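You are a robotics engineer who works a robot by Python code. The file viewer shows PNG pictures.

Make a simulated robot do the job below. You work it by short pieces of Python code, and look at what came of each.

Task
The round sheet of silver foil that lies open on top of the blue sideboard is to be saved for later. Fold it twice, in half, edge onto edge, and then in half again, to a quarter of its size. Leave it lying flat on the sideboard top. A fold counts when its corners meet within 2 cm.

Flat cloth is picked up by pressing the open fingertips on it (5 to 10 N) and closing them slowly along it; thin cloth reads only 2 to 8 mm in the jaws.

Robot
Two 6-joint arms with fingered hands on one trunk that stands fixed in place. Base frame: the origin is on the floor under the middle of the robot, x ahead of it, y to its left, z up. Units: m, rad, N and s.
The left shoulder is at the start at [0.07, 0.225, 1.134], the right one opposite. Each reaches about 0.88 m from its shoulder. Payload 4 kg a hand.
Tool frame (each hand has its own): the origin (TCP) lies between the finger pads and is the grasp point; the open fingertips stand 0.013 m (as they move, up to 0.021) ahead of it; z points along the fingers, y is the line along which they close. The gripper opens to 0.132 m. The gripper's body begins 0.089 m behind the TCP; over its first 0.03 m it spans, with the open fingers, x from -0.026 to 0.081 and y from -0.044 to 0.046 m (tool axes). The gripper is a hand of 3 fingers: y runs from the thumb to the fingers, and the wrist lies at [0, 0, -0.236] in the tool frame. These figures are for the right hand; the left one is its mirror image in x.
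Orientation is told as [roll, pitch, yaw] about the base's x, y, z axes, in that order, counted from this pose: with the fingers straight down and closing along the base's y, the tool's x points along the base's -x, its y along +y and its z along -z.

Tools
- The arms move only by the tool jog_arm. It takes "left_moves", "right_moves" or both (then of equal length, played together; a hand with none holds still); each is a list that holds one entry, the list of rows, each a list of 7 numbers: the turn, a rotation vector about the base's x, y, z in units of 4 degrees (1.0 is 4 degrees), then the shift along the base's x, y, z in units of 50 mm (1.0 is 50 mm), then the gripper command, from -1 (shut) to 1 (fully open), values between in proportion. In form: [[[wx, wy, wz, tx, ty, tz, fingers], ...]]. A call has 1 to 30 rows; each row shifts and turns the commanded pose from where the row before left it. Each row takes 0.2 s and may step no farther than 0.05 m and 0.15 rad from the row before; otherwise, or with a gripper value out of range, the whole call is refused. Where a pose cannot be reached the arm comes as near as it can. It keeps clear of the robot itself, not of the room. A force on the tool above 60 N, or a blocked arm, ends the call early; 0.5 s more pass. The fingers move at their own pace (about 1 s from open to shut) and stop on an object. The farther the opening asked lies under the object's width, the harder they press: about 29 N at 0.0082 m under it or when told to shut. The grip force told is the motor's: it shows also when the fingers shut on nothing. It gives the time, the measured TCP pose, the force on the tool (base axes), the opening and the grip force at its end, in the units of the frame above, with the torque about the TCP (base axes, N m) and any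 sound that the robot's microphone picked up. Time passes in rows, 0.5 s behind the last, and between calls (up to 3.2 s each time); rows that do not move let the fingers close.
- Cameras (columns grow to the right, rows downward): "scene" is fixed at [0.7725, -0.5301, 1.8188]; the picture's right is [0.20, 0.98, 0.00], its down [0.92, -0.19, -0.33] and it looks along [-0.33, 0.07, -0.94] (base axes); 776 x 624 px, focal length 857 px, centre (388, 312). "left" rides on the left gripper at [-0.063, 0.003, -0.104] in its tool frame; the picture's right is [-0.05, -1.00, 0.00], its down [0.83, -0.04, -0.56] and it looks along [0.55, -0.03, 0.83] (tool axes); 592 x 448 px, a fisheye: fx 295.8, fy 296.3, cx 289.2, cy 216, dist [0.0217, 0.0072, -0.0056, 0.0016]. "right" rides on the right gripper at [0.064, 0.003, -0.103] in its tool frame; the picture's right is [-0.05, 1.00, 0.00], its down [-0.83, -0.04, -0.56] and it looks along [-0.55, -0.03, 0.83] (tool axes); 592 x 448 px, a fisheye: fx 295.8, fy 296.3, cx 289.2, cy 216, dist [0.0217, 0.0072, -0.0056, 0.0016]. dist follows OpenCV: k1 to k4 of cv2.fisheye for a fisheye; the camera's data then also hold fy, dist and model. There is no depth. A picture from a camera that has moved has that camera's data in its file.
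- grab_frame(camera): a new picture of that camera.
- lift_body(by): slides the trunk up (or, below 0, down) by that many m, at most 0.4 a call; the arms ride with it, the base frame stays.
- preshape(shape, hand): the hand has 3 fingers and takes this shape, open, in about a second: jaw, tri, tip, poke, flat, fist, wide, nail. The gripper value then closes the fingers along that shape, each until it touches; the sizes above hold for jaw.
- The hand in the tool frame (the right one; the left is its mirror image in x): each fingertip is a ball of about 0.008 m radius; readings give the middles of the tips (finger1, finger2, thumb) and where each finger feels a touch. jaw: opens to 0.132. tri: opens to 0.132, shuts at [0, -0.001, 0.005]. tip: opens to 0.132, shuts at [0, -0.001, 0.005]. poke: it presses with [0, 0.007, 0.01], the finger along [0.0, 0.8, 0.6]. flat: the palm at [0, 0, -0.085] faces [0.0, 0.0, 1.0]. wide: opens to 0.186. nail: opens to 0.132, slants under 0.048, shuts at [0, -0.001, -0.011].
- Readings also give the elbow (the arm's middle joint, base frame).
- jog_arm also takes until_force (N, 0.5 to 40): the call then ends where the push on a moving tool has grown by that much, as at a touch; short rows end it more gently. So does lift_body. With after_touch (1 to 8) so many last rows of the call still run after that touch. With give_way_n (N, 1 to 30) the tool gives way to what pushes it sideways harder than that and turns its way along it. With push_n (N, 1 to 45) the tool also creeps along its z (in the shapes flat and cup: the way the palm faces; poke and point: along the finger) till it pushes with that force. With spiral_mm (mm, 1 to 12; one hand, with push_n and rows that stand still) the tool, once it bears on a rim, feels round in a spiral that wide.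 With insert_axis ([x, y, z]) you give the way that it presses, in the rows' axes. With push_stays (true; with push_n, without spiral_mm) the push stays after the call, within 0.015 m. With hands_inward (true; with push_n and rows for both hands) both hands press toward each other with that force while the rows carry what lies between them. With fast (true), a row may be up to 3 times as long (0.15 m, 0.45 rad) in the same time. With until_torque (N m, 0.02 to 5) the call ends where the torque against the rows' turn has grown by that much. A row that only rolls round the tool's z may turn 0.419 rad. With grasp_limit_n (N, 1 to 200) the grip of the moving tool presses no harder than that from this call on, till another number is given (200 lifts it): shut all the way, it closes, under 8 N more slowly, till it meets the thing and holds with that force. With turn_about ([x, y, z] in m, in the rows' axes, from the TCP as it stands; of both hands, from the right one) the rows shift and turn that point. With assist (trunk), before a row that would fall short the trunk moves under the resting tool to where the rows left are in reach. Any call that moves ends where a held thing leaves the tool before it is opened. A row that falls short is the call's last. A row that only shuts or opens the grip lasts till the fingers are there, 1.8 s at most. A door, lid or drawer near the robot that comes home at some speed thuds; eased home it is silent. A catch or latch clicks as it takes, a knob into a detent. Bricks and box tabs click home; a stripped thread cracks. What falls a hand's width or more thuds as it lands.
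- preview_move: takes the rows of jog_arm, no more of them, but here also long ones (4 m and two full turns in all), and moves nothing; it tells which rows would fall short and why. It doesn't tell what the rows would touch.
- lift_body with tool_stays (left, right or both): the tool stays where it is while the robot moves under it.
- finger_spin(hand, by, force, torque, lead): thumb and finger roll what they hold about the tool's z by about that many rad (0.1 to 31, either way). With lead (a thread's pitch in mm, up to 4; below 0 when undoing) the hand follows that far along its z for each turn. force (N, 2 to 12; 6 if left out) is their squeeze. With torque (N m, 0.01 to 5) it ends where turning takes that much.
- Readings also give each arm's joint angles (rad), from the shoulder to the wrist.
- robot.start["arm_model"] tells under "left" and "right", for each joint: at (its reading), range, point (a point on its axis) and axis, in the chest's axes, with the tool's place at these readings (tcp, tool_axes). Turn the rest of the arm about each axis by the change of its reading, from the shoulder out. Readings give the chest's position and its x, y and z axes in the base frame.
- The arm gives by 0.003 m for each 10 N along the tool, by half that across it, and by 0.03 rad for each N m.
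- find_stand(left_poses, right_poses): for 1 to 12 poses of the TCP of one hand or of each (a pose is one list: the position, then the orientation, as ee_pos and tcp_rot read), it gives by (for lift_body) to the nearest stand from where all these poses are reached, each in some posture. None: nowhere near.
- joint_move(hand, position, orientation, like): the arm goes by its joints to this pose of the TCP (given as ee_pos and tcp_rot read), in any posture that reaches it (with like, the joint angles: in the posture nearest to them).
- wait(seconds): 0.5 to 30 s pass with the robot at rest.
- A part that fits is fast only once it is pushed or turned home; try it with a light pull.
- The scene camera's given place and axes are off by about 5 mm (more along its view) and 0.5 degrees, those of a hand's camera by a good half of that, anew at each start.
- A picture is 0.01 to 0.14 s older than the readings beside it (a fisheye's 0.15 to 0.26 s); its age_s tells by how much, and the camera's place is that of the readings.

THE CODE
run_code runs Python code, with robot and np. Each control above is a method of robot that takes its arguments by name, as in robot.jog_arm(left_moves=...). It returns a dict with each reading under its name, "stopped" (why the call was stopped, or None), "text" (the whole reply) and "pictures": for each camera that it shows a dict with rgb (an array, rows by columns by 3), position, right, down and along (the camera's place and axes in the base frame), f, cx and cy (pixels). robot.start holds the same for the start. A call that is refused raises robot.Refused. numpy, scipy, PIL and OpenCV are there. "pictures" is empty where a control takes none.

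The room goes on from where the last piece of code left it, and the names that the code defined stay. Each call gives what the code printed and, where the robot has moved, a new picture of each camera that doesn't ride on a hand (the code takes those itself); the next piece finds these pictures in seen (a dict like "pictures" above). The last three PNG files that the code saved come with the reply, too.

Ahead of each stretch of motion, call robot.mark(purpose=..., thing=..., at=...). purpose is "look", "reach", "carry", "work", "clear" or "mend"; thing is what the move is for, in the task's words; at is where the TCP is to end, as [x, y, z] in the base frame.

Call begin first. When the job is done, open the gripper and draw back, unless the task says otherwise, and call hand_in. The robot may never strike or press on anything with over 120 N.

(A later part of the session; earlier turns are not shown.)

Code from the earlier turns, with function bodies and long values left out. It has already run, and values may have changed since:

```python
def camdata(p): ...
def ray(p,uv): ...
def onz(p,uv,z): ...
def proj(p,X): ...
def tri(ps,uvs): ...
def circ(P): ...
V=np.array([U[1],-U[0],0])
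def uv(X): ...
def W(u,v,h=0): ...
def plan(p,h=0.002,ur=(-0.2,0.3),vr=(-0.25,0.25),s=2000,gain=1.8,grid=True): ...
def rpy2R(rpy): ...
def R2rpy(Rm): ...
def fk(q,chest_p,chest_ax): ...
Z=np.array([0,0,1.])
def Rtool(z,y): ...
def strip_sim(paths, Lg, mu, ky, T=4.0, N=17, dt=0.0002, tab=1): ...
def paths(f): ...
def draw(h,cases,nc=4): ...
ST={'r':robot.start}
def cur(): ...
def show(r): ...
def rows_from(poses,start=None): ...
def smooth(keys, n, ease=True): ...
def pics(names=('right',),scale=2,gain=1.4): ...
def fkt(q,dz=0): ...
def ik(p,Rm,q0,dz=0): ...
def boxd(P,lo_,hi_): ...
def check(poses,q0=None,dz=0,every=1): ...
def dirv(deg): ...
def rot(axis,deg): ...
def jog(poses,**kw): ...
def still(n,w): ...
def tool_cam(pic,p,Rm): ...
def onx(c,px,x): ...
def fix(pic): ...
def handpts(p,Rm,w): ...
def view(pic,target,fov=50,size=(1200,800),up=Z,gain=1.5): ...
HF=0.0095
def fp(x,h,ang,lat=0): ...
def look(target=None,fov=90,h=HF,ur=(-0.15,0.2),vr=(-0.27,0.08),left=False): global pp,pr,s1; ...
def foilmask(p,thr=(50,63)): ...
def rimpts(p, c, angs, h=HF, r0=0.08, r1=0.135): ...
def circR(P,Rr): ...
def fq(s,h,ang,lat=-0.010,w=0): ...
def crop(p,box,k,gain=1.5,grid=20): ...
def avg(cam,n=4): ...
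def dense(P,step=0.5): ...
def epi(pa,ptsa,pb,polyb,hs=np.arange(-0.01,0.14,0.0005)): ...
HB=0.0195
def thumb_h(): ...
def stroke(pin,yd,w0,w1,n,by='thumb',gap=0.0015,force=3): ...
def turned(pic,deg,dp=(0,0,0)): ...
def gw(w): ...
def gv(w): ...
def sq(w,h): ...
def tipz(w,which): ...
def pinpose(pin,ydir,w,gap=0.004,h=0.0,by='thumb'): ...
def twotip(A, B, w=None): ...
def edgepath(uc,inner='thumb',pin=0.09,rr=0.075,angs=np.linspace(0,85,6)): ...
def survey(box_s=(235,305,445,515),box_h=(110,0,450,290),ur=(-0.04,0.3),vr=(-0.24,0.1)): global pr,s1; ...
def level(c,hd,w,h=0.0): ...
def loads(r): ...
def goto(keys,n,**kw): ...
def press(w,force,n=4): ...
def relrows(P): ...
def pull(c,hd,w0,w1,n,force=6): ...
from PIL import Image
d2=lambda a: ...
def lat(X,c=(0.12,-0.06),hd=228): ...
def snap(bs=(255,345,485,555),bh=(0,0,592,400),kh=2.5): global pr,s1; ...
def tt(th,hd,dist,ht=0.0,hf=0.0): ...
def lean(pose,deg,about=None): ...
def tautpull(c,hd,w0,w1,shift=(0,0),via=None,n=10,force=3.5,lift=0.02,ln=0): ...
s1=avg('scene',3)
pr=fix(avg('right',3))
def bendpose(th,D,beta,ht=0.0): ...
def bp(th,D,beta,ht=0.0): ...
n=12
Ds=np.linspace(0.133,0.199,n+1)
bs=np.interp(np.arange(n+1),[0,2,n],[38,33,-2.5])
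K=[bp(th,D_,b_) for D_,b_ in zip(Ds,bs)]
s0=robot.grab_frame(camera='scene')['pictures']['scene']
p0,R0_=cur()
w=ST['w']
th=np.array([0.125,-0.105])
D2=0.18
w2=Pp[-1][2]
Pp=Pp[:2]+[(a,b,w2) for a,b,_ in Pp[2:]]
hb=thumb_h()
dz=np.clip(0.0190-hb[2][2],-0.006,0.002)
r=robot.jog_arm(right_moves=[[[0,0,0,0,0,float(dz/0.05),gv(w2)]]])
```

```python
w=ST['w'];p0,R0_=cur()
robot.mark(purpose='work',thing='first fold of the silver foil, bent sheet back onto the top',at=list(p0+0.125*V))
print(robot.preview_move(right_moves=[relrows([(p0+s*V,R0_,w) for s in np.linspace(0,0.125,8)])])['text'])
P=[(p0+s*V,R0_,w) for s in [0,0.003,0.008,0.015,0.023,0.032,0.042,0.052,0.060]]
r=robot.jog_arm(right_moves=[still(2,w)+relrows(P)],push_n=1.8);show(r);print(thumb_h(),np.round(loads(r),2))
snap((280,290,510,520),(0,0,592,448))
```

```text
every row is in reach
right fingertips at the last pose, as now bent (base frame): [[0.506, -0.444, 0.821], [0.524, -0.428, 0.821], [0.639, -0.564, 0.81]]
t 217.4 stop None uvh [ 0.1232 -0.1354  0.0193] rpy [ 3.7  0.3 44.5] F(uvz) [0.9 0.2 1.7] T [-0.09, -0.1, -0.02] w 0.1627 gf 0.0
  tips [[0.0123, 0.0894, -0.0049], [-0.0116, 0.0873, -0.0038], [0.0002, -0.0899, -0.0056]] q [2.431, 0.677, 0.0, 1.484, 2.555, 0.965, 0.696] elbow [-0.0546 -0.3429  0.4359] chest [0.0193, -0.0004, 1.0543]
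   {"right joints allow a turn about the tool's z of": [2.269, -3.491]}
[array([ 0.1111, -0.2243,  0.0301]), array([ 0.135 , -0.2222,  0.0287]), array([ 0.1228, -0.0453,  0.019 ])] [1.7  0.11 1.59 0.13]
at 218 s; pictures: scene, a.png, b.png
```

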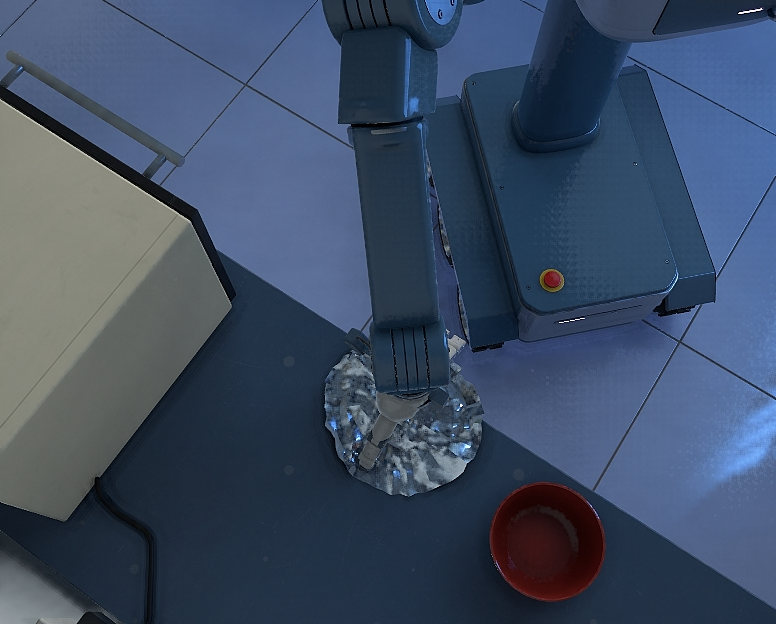

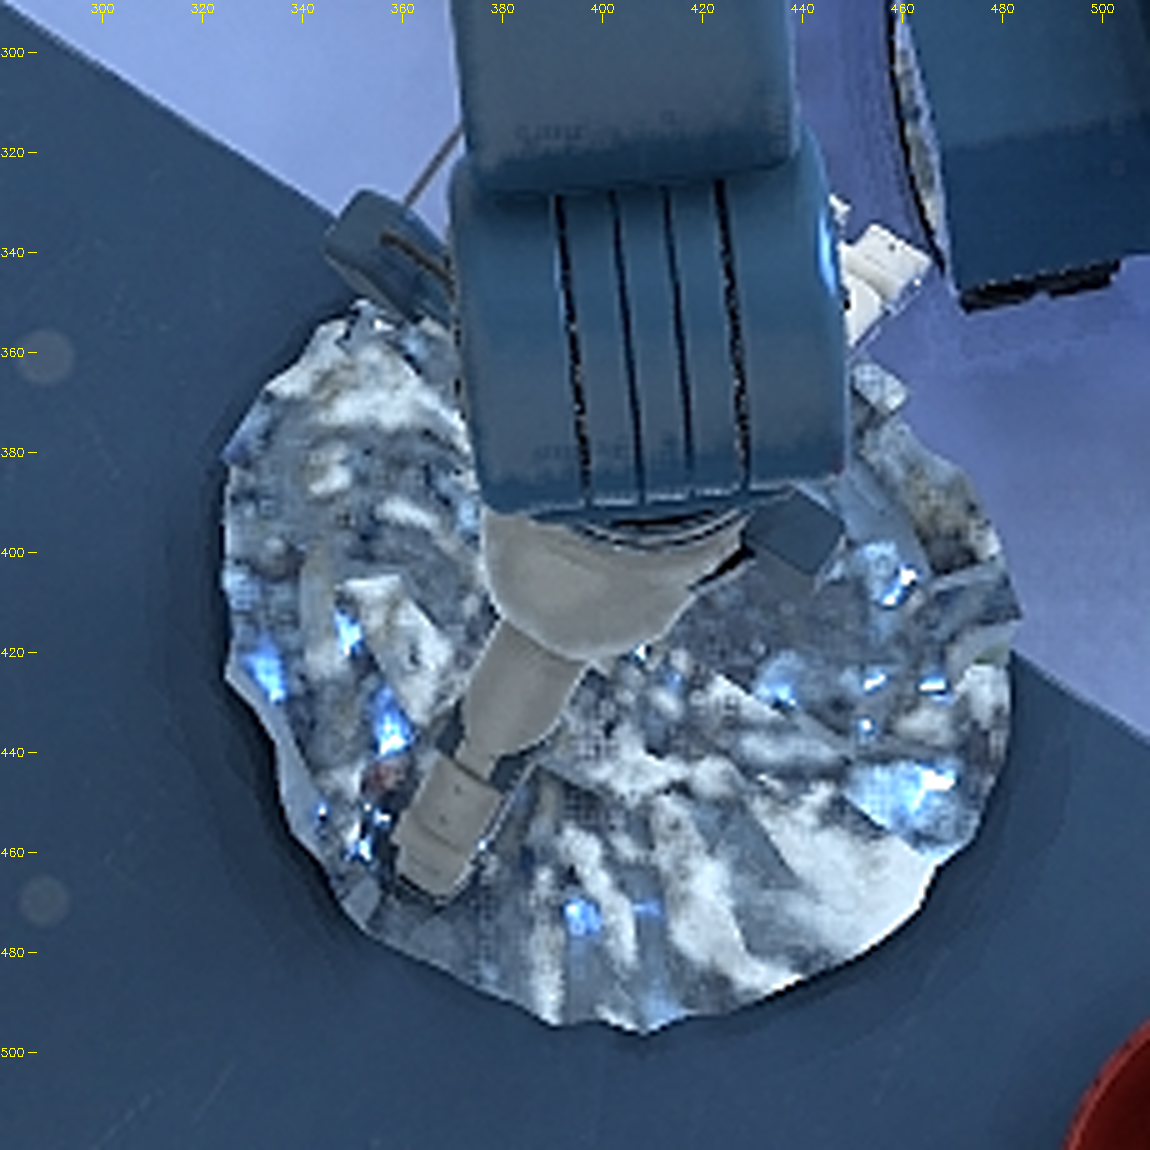

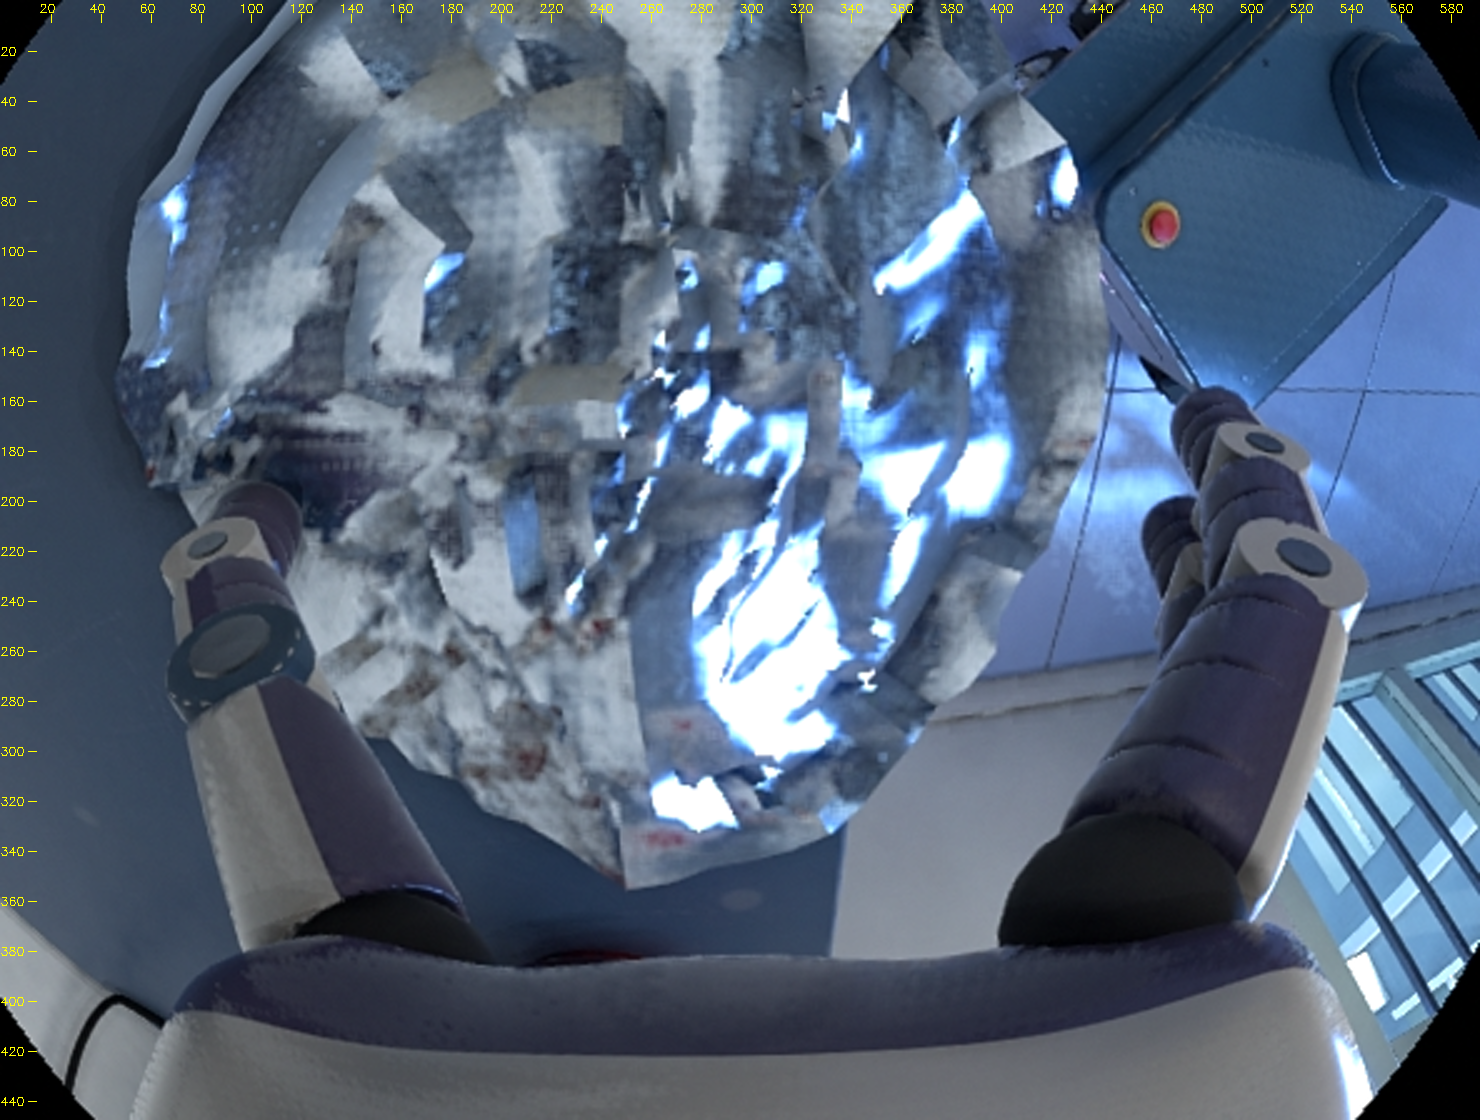

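```python
p0,R0_=cur()
P=[(p0+s*V,R0_,w) for s in [0,0.006,0.016,0.028,0.04,0.052,0.062,0.068]]
print(robot.preview_move(right_moves=[relrows(P)])['text'])
r=robot.jog_arm(right_moves=[relrows(P)],push_n=1.8);show(r);print(thumb_h(),np.round(loads(r),2))
robot.grab_frame(camera='right')
snap((260,330,490,560),(0,0,592,448))
Image.fromarray(np.hstack([plan(s1,h=HF,ur=(-0.02,0.28),vr=(-0.21,0.07),s=2600,gain=1.6),plan(pr,h=HF,ur=(-0.02,0.28),vr=(-0.21,0.07),s=2600,gain=1.3)])).save('c.png')
```

```text
every row is in reach
right fingertips at the last pose, as now bent (base frame): [[0.508, -0.447, 0.818], [0.526, -0.431, 0.818], [0.641, -0.567, 0.807]]
t 219.3 stop None uvh [ 0.1209 -0.0687  0.0205] rpy [ 3.9  0.5 44.2] F(uvz) [ 0.1 -0.8  4.2] T [-0.27, -0.26, -0.02] w 0.1627 gf 0.1
  tips [[0.0123, 0.0894, -0.0049], [-0.0116, 0.0873, -0.0038], [0.0002, -0.0899, -0.0056]] q [2.211, 0.62, 0.0, 1.094, 2.765, 1.107, 0.471] elbow [-0.0146 -0.3314  0.3958] chest [0.0192, -0.0003, 1.0543]
   {'right_touch': [None, None, [0.0002, -0.0913, 0.0032]], "right joints allow a turn about the tool's z of": [2.443, -3.316]}
[array([ 0.1094, -0.1576,  0.0316]), array([ 0.1332, -0.1554,  0.0301]), array([0.12  , 0.0214, 0.02  ])] [4.2  0.03 4.17 0.37]
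at 219 s; pictures: scene, a.png, b.png, c.png
```

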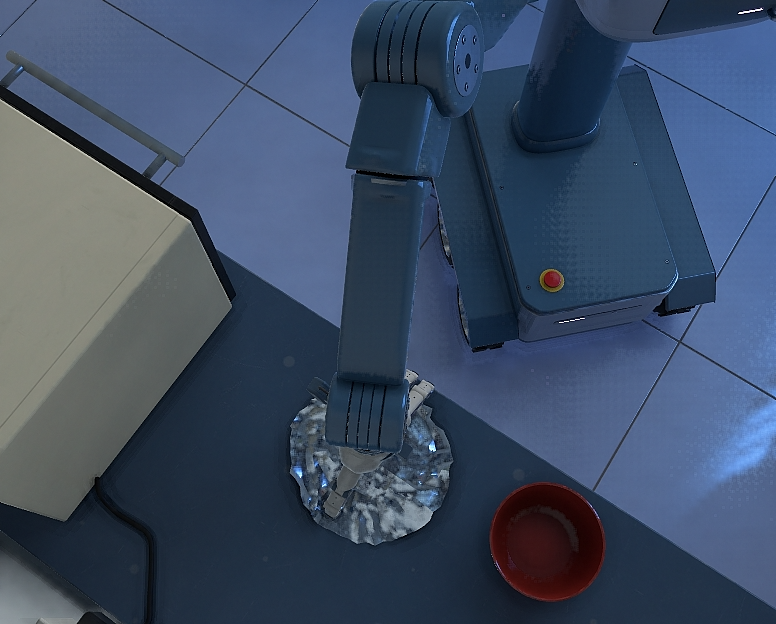

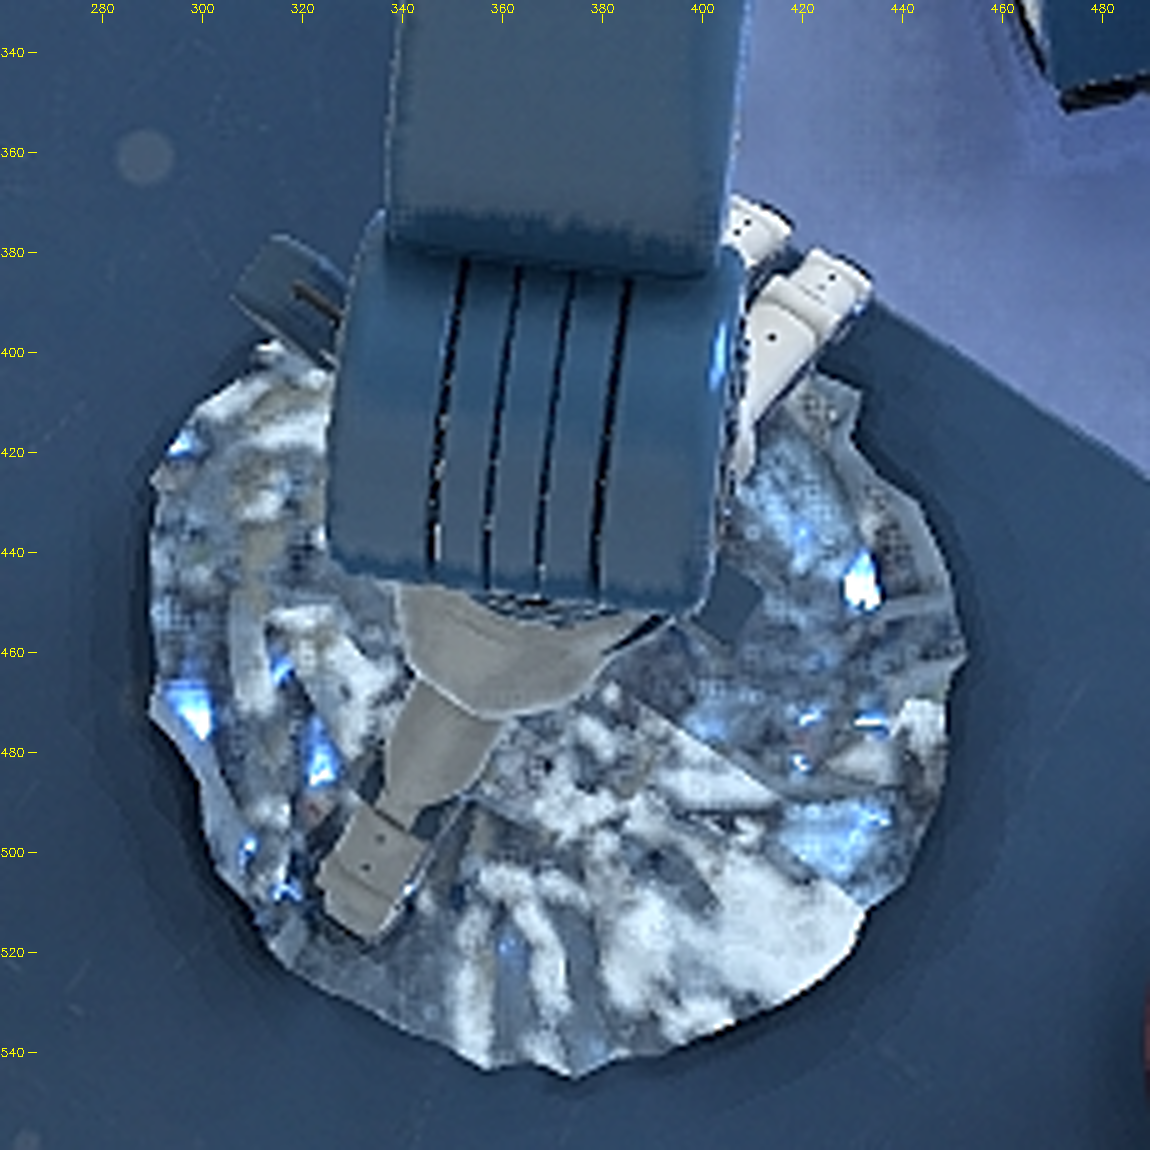

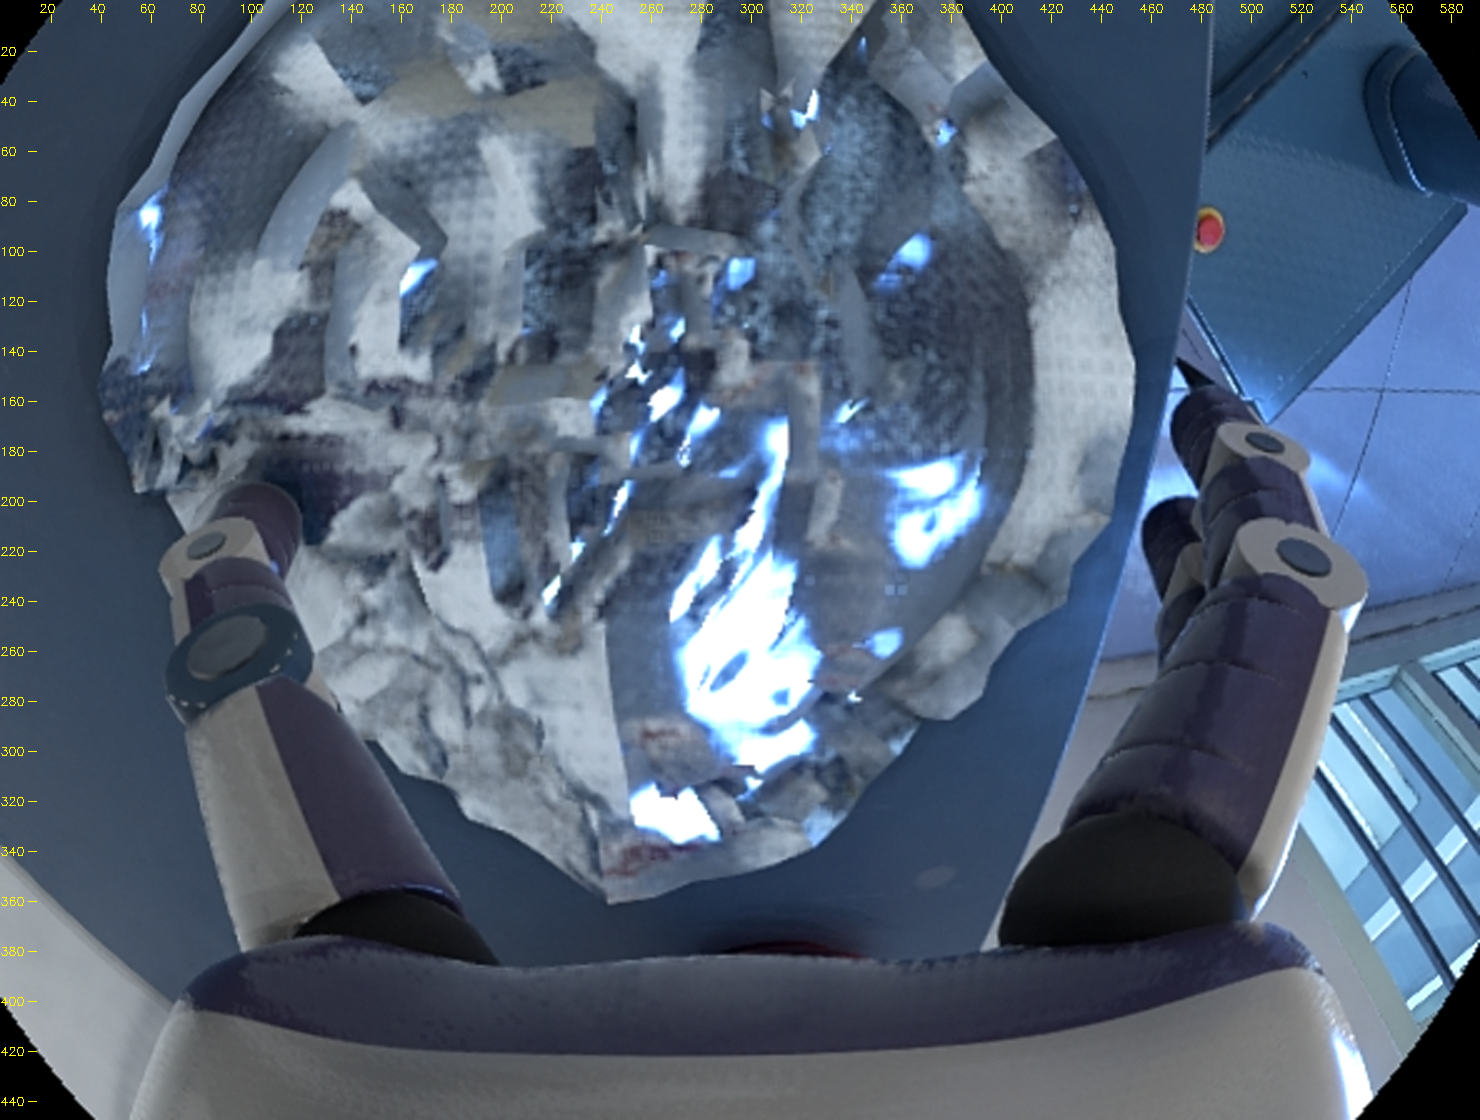

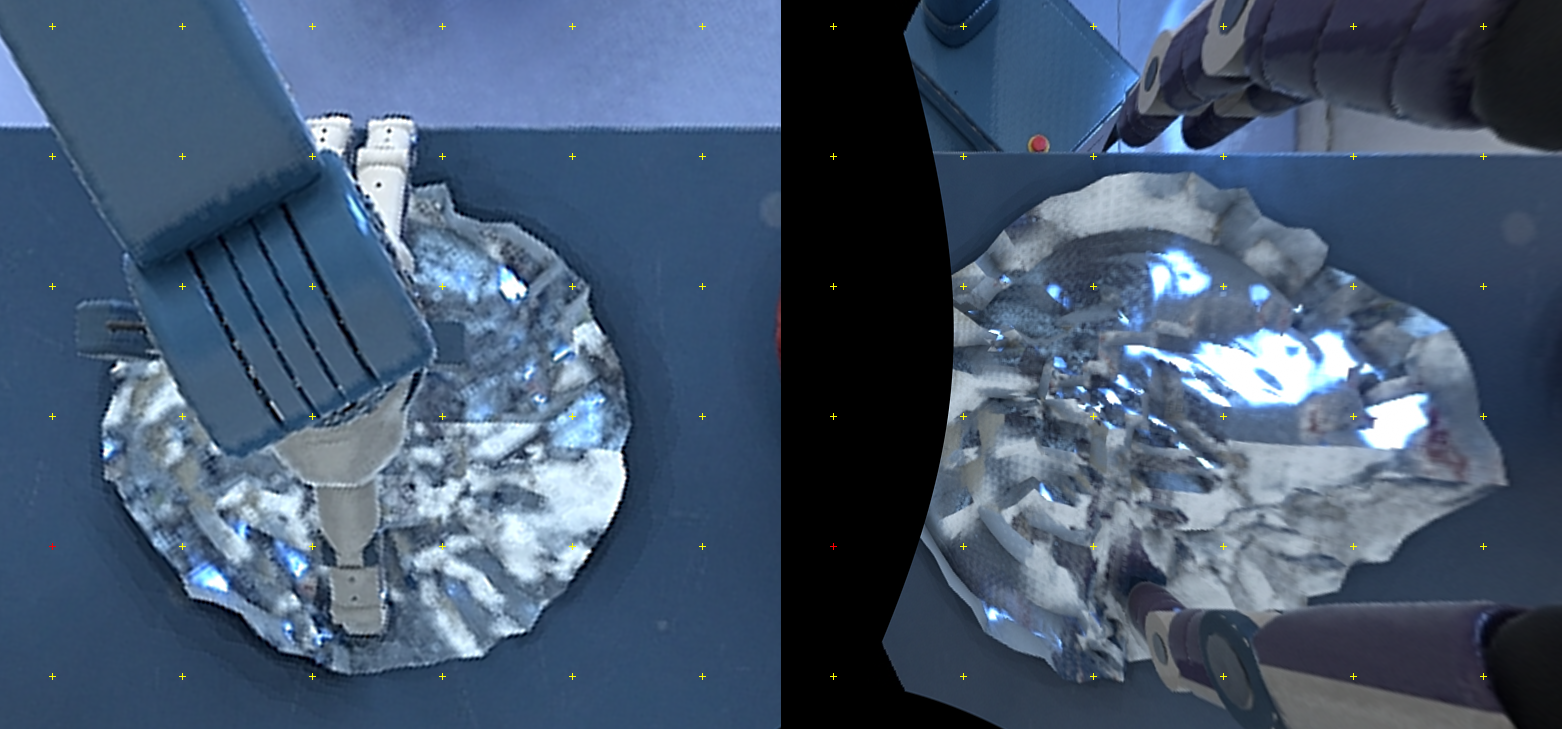

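```python
def vv(u,vt,vf,ht,hf,ln=0): return lean(twotip(W(u,vt,ht),W(u,vf,hf)),ln)
u0=0.119
K0=vv(u0,0.0205,-0.1215,0.0212,0.0212,3);w3=K0[2];print(w3)
p0,R0_=cur();w=ST['w']
Pp=[(p0+0.01*Z,R0_,w),(p0+0.02*Z,R0_,w),vv(u0,0.021,-0.14,0.044,0.05,2),vv(u0,0.0205,-0.1215,0.046,0.05,3),vv(u0,0.0205,-0.1215,0.042,0.044,3),vv(u0,0.0205,-0.1215,0.035,0.036,3),vv(u0,0.0205,-0.1215,0.029,0.029,3),vv(u0,0.0205,-0.1215,0.025,0.025,3)]
Pp=Pp[:3]+[(a,b,w3) for a,b,_ in Pp[3:]]
pv=robot.preview_move(right_moves=[rows_from(Pp+[K0])])['text'];print(pv)
if pv.startswith('every'):
    robot.mark(purpose='reach',thing='both rims of the silver foil',at=list(K0[0]))
    r=jog(Pp);ST['w']=w3;print(thumb_h(),np.round(loads(r),2))
    snap((260,330,490,560),(0,0,592,448))
```

```text
0.1239930984238319
every row is in reach
right fingertips at the last pose, as now bent (base frame): [[0.519, -0.461, 0.818], [0.537, -0.445, 0.817], [0.654, -0.58, 0.816]]
t 221.4 stop None uvh [ 0.1184 -0.0499  0.0275] rpy [ 1.3  3.3 44.6] F(uvz) [0.9 0.3 0.1] T [-0.05, -0.01, -0.04] w 0.1213 gf 0.1
  tips [[0.0117, 0.0704, 0.0048], [-0.0126, 0.0691, 0.0055], [-0.0002, -0.0709, 0.004]] q [2.18, 0.592, 0.0, 1.023, 2.74, 1.129, 0.478] elbow [-0.0032 -0.3301  0.3929] chest [0.0213, 0.0005, 1.0528]
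   {"right joints allow a turn about the tool's z of": [2.443, -3.316]}
[array([ 0.1066, -0.1204,  0.025 ]), array([ 0.1308, -0.1191,  0.0229]), array([0.1182, 0.0209, 0.0219])] [ 0.1  -0.24  0.34  0.04]
at 221 s; pictures: scene, a.png, b.png
```

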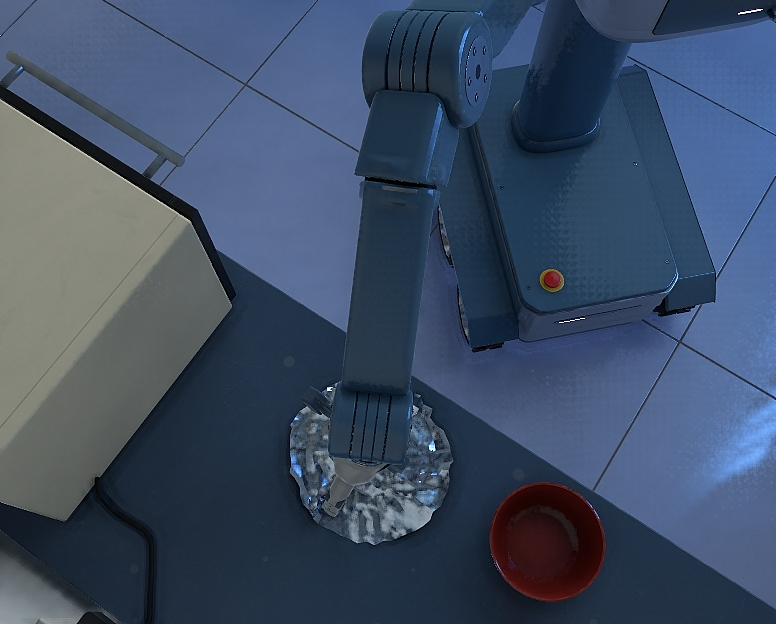

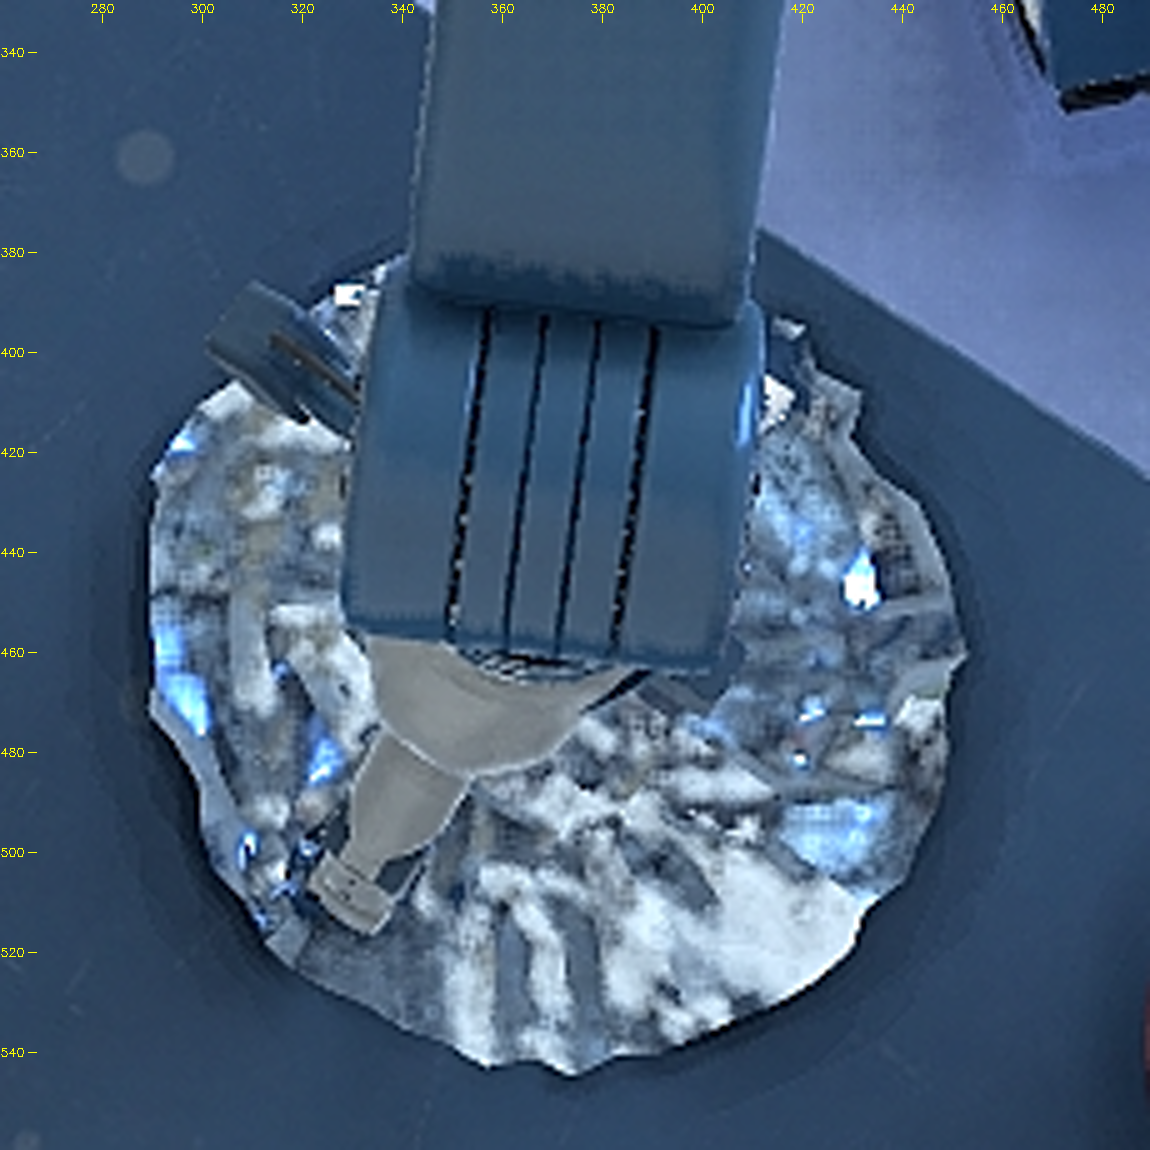

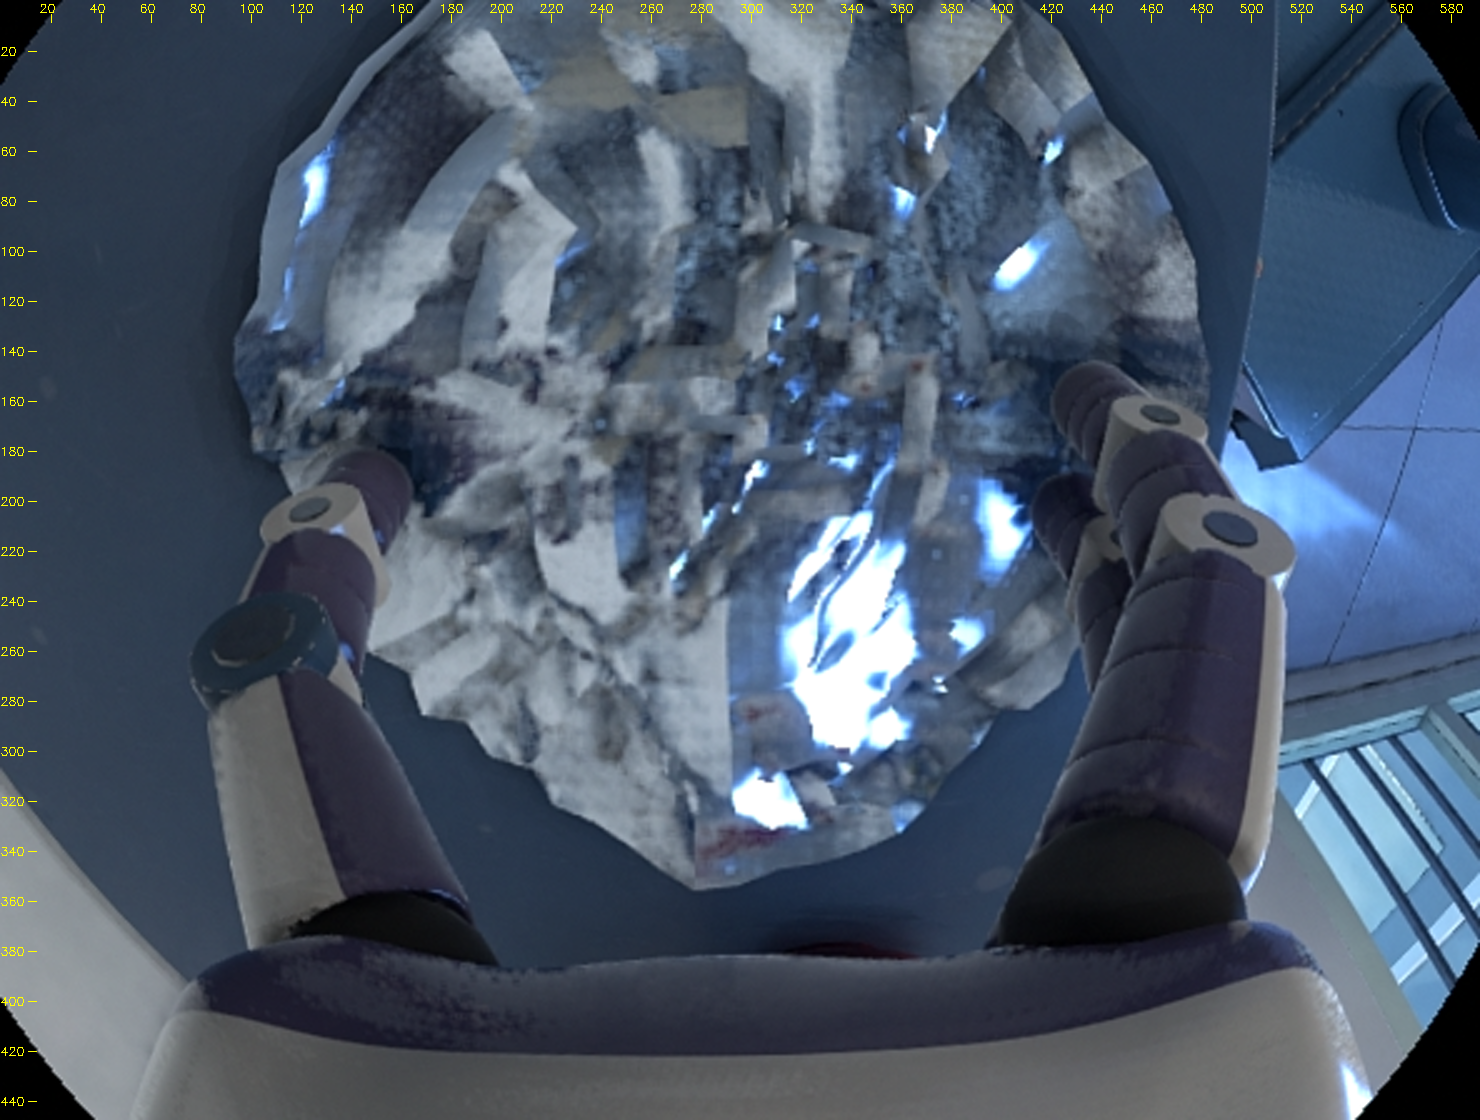

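```python
def cl(c,w,ht,hf,ln=0,u=None):
    o=w/2+0.009;p,Rm,_=vv(u0 if u is None else u,c+o,c-o,ht,hf,ln);return (p,Rm,w)
ST['ref']=cl(-0.0505,w3,0.0219,0.024,3)
ws=np.array([0.124,0.1195,0.115,0.1105,0.106,0.1015,0.097,0.0925,0.088]);ws[0]=w3
up=np.array([0,0,0,0.0003,0.0008,0.0015,0.0022,0.003,0.0038])
P=[cl(-0.0505-0.011*i/8,w_,0.0219+z_,0.0215+z_,3*(1-i/8)) for i,(w_,z_) in enumerate(zip(ws,up))]
print(robot.preview_move(right_moves=[relrows([ST['ref']]+P)])['text'])
robot.mark(purpose='work',thing='first fold of the silver foil, rims pushed together',at=list(cl(-0.07,0.01,0.033,0.033)[0]))
r=robot.jog_arm(right_moves=[relrows([ST['ref']]+P)]);show(r);ST['w']=ws[-1];ST['ref']=P[-1];print(thumb_h(),np.round(loads(r),2))
robot.grab_frame(camera='right')
snap((260,330,490,560),(0,0,592,448))
```

```text
every row is in reach
right fingertips at the last pose, as now bent (base frame): [[0.524, -0.467, 0.814], [0.542, -0.451, 0.814], [0.632, -0.559, 0.815]]
t 223.7 stop None uvh [ 0.1194 -0.0621  0.0287] rpy [ 0.1  0.  44.6] F(uvz) [1.  1.1 0.8] T [-0.01, 0.03, -0.04] w 0.083 gf 0.1
  tips [[0.0121, 0.0505, 0.0053], [-0.0126, 0.0513, 0.0047], [0.001, -0.0517, 0.0049]] q [2.278, 0.637, 0.0, 1.162, 2.69, 1.04, 0.511] elbow [-0.0249 -0.3344  0.4086] chest [0.0212, 0.0007, 1.0528]
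   {"right joints allow a turn about the tool's z of": [2.443, -3.491]}
[array([ 0.1074, -0.1126,  0.0235]), array([ 0.1321, -0.1134,  0.0241]), array([ 0.1184, -0.0104,  0.0237])] [ 0.8   0.54  0.26 -0.01]
at 224 s; pictures: scene, a.png, b.png
```

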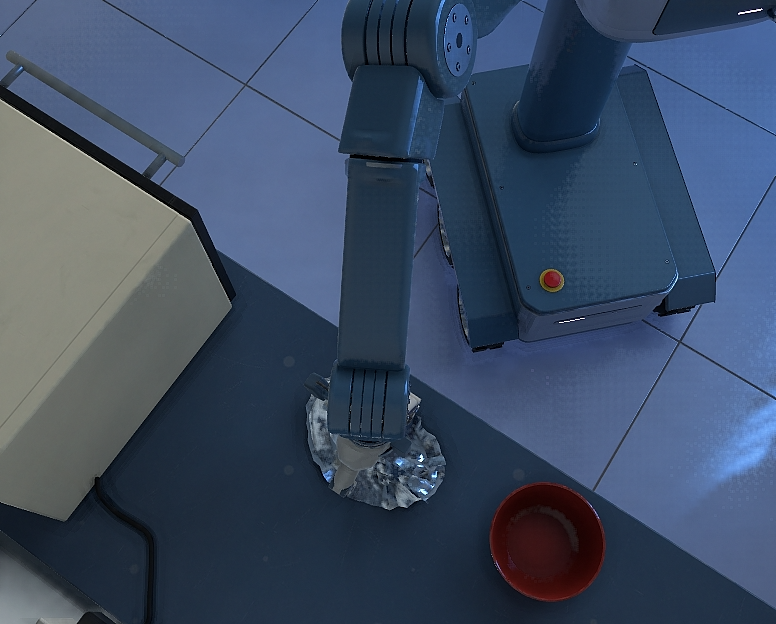

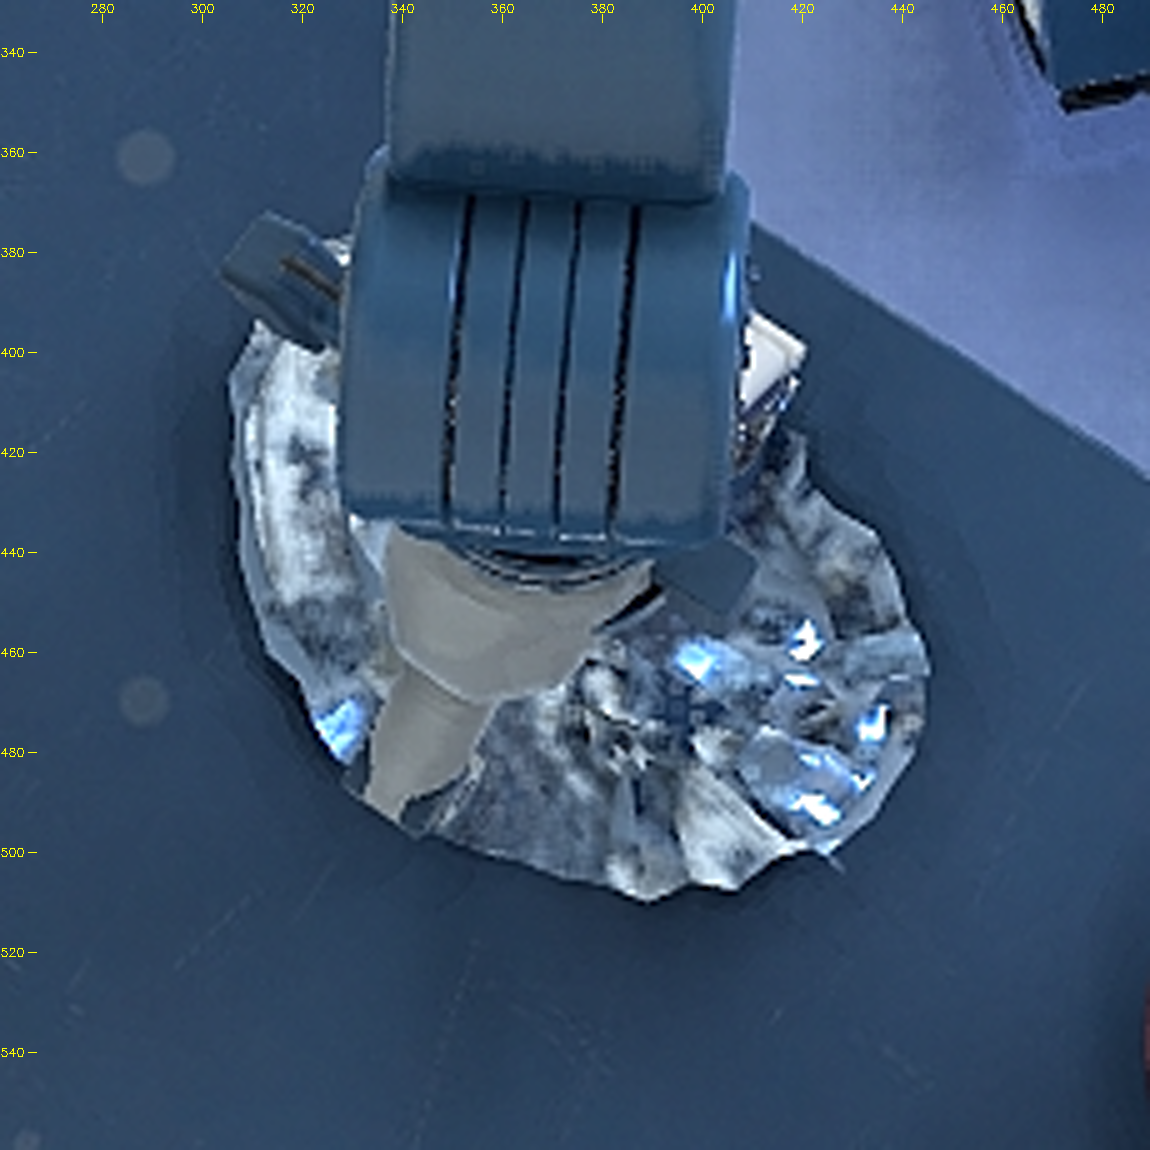

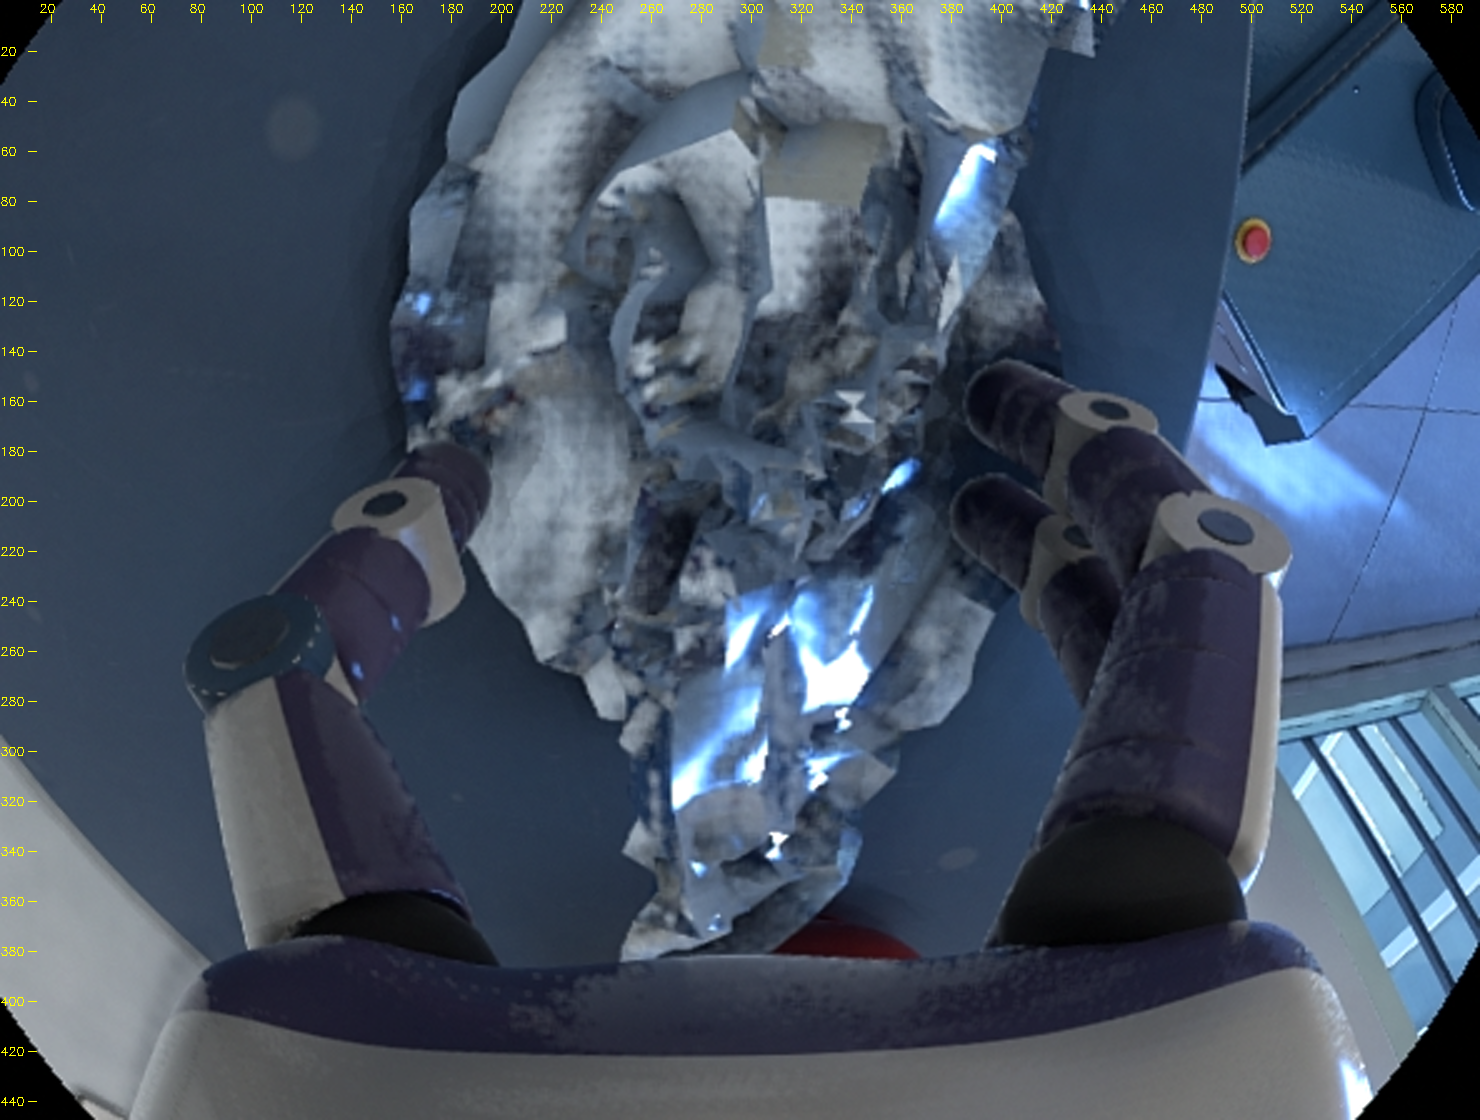

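```python
s1=avg('scene',3);pr=fix(avg('right',4))
Image.fromarray(crop(pr,(140,0,460,230),4.5,1.4)).save('a.png')
Image.fromarray(crop(pr,(140,170,460,400),4.5,1.4)).save('b.png')
Image.fromarray(np.hstack([plan(s1,h=HF,ur=(-0.02,0.28),vr=(-0.19,0.05),s=2600,gain=1.6),plan(pr,h=HF,ur=(-0.02,0.28),vr=(-0.19,0.05),s=2600,gain=1.3)])).save('c.png')
```

```text
at 224 s; pictures: a.png, b.png, c.png
```

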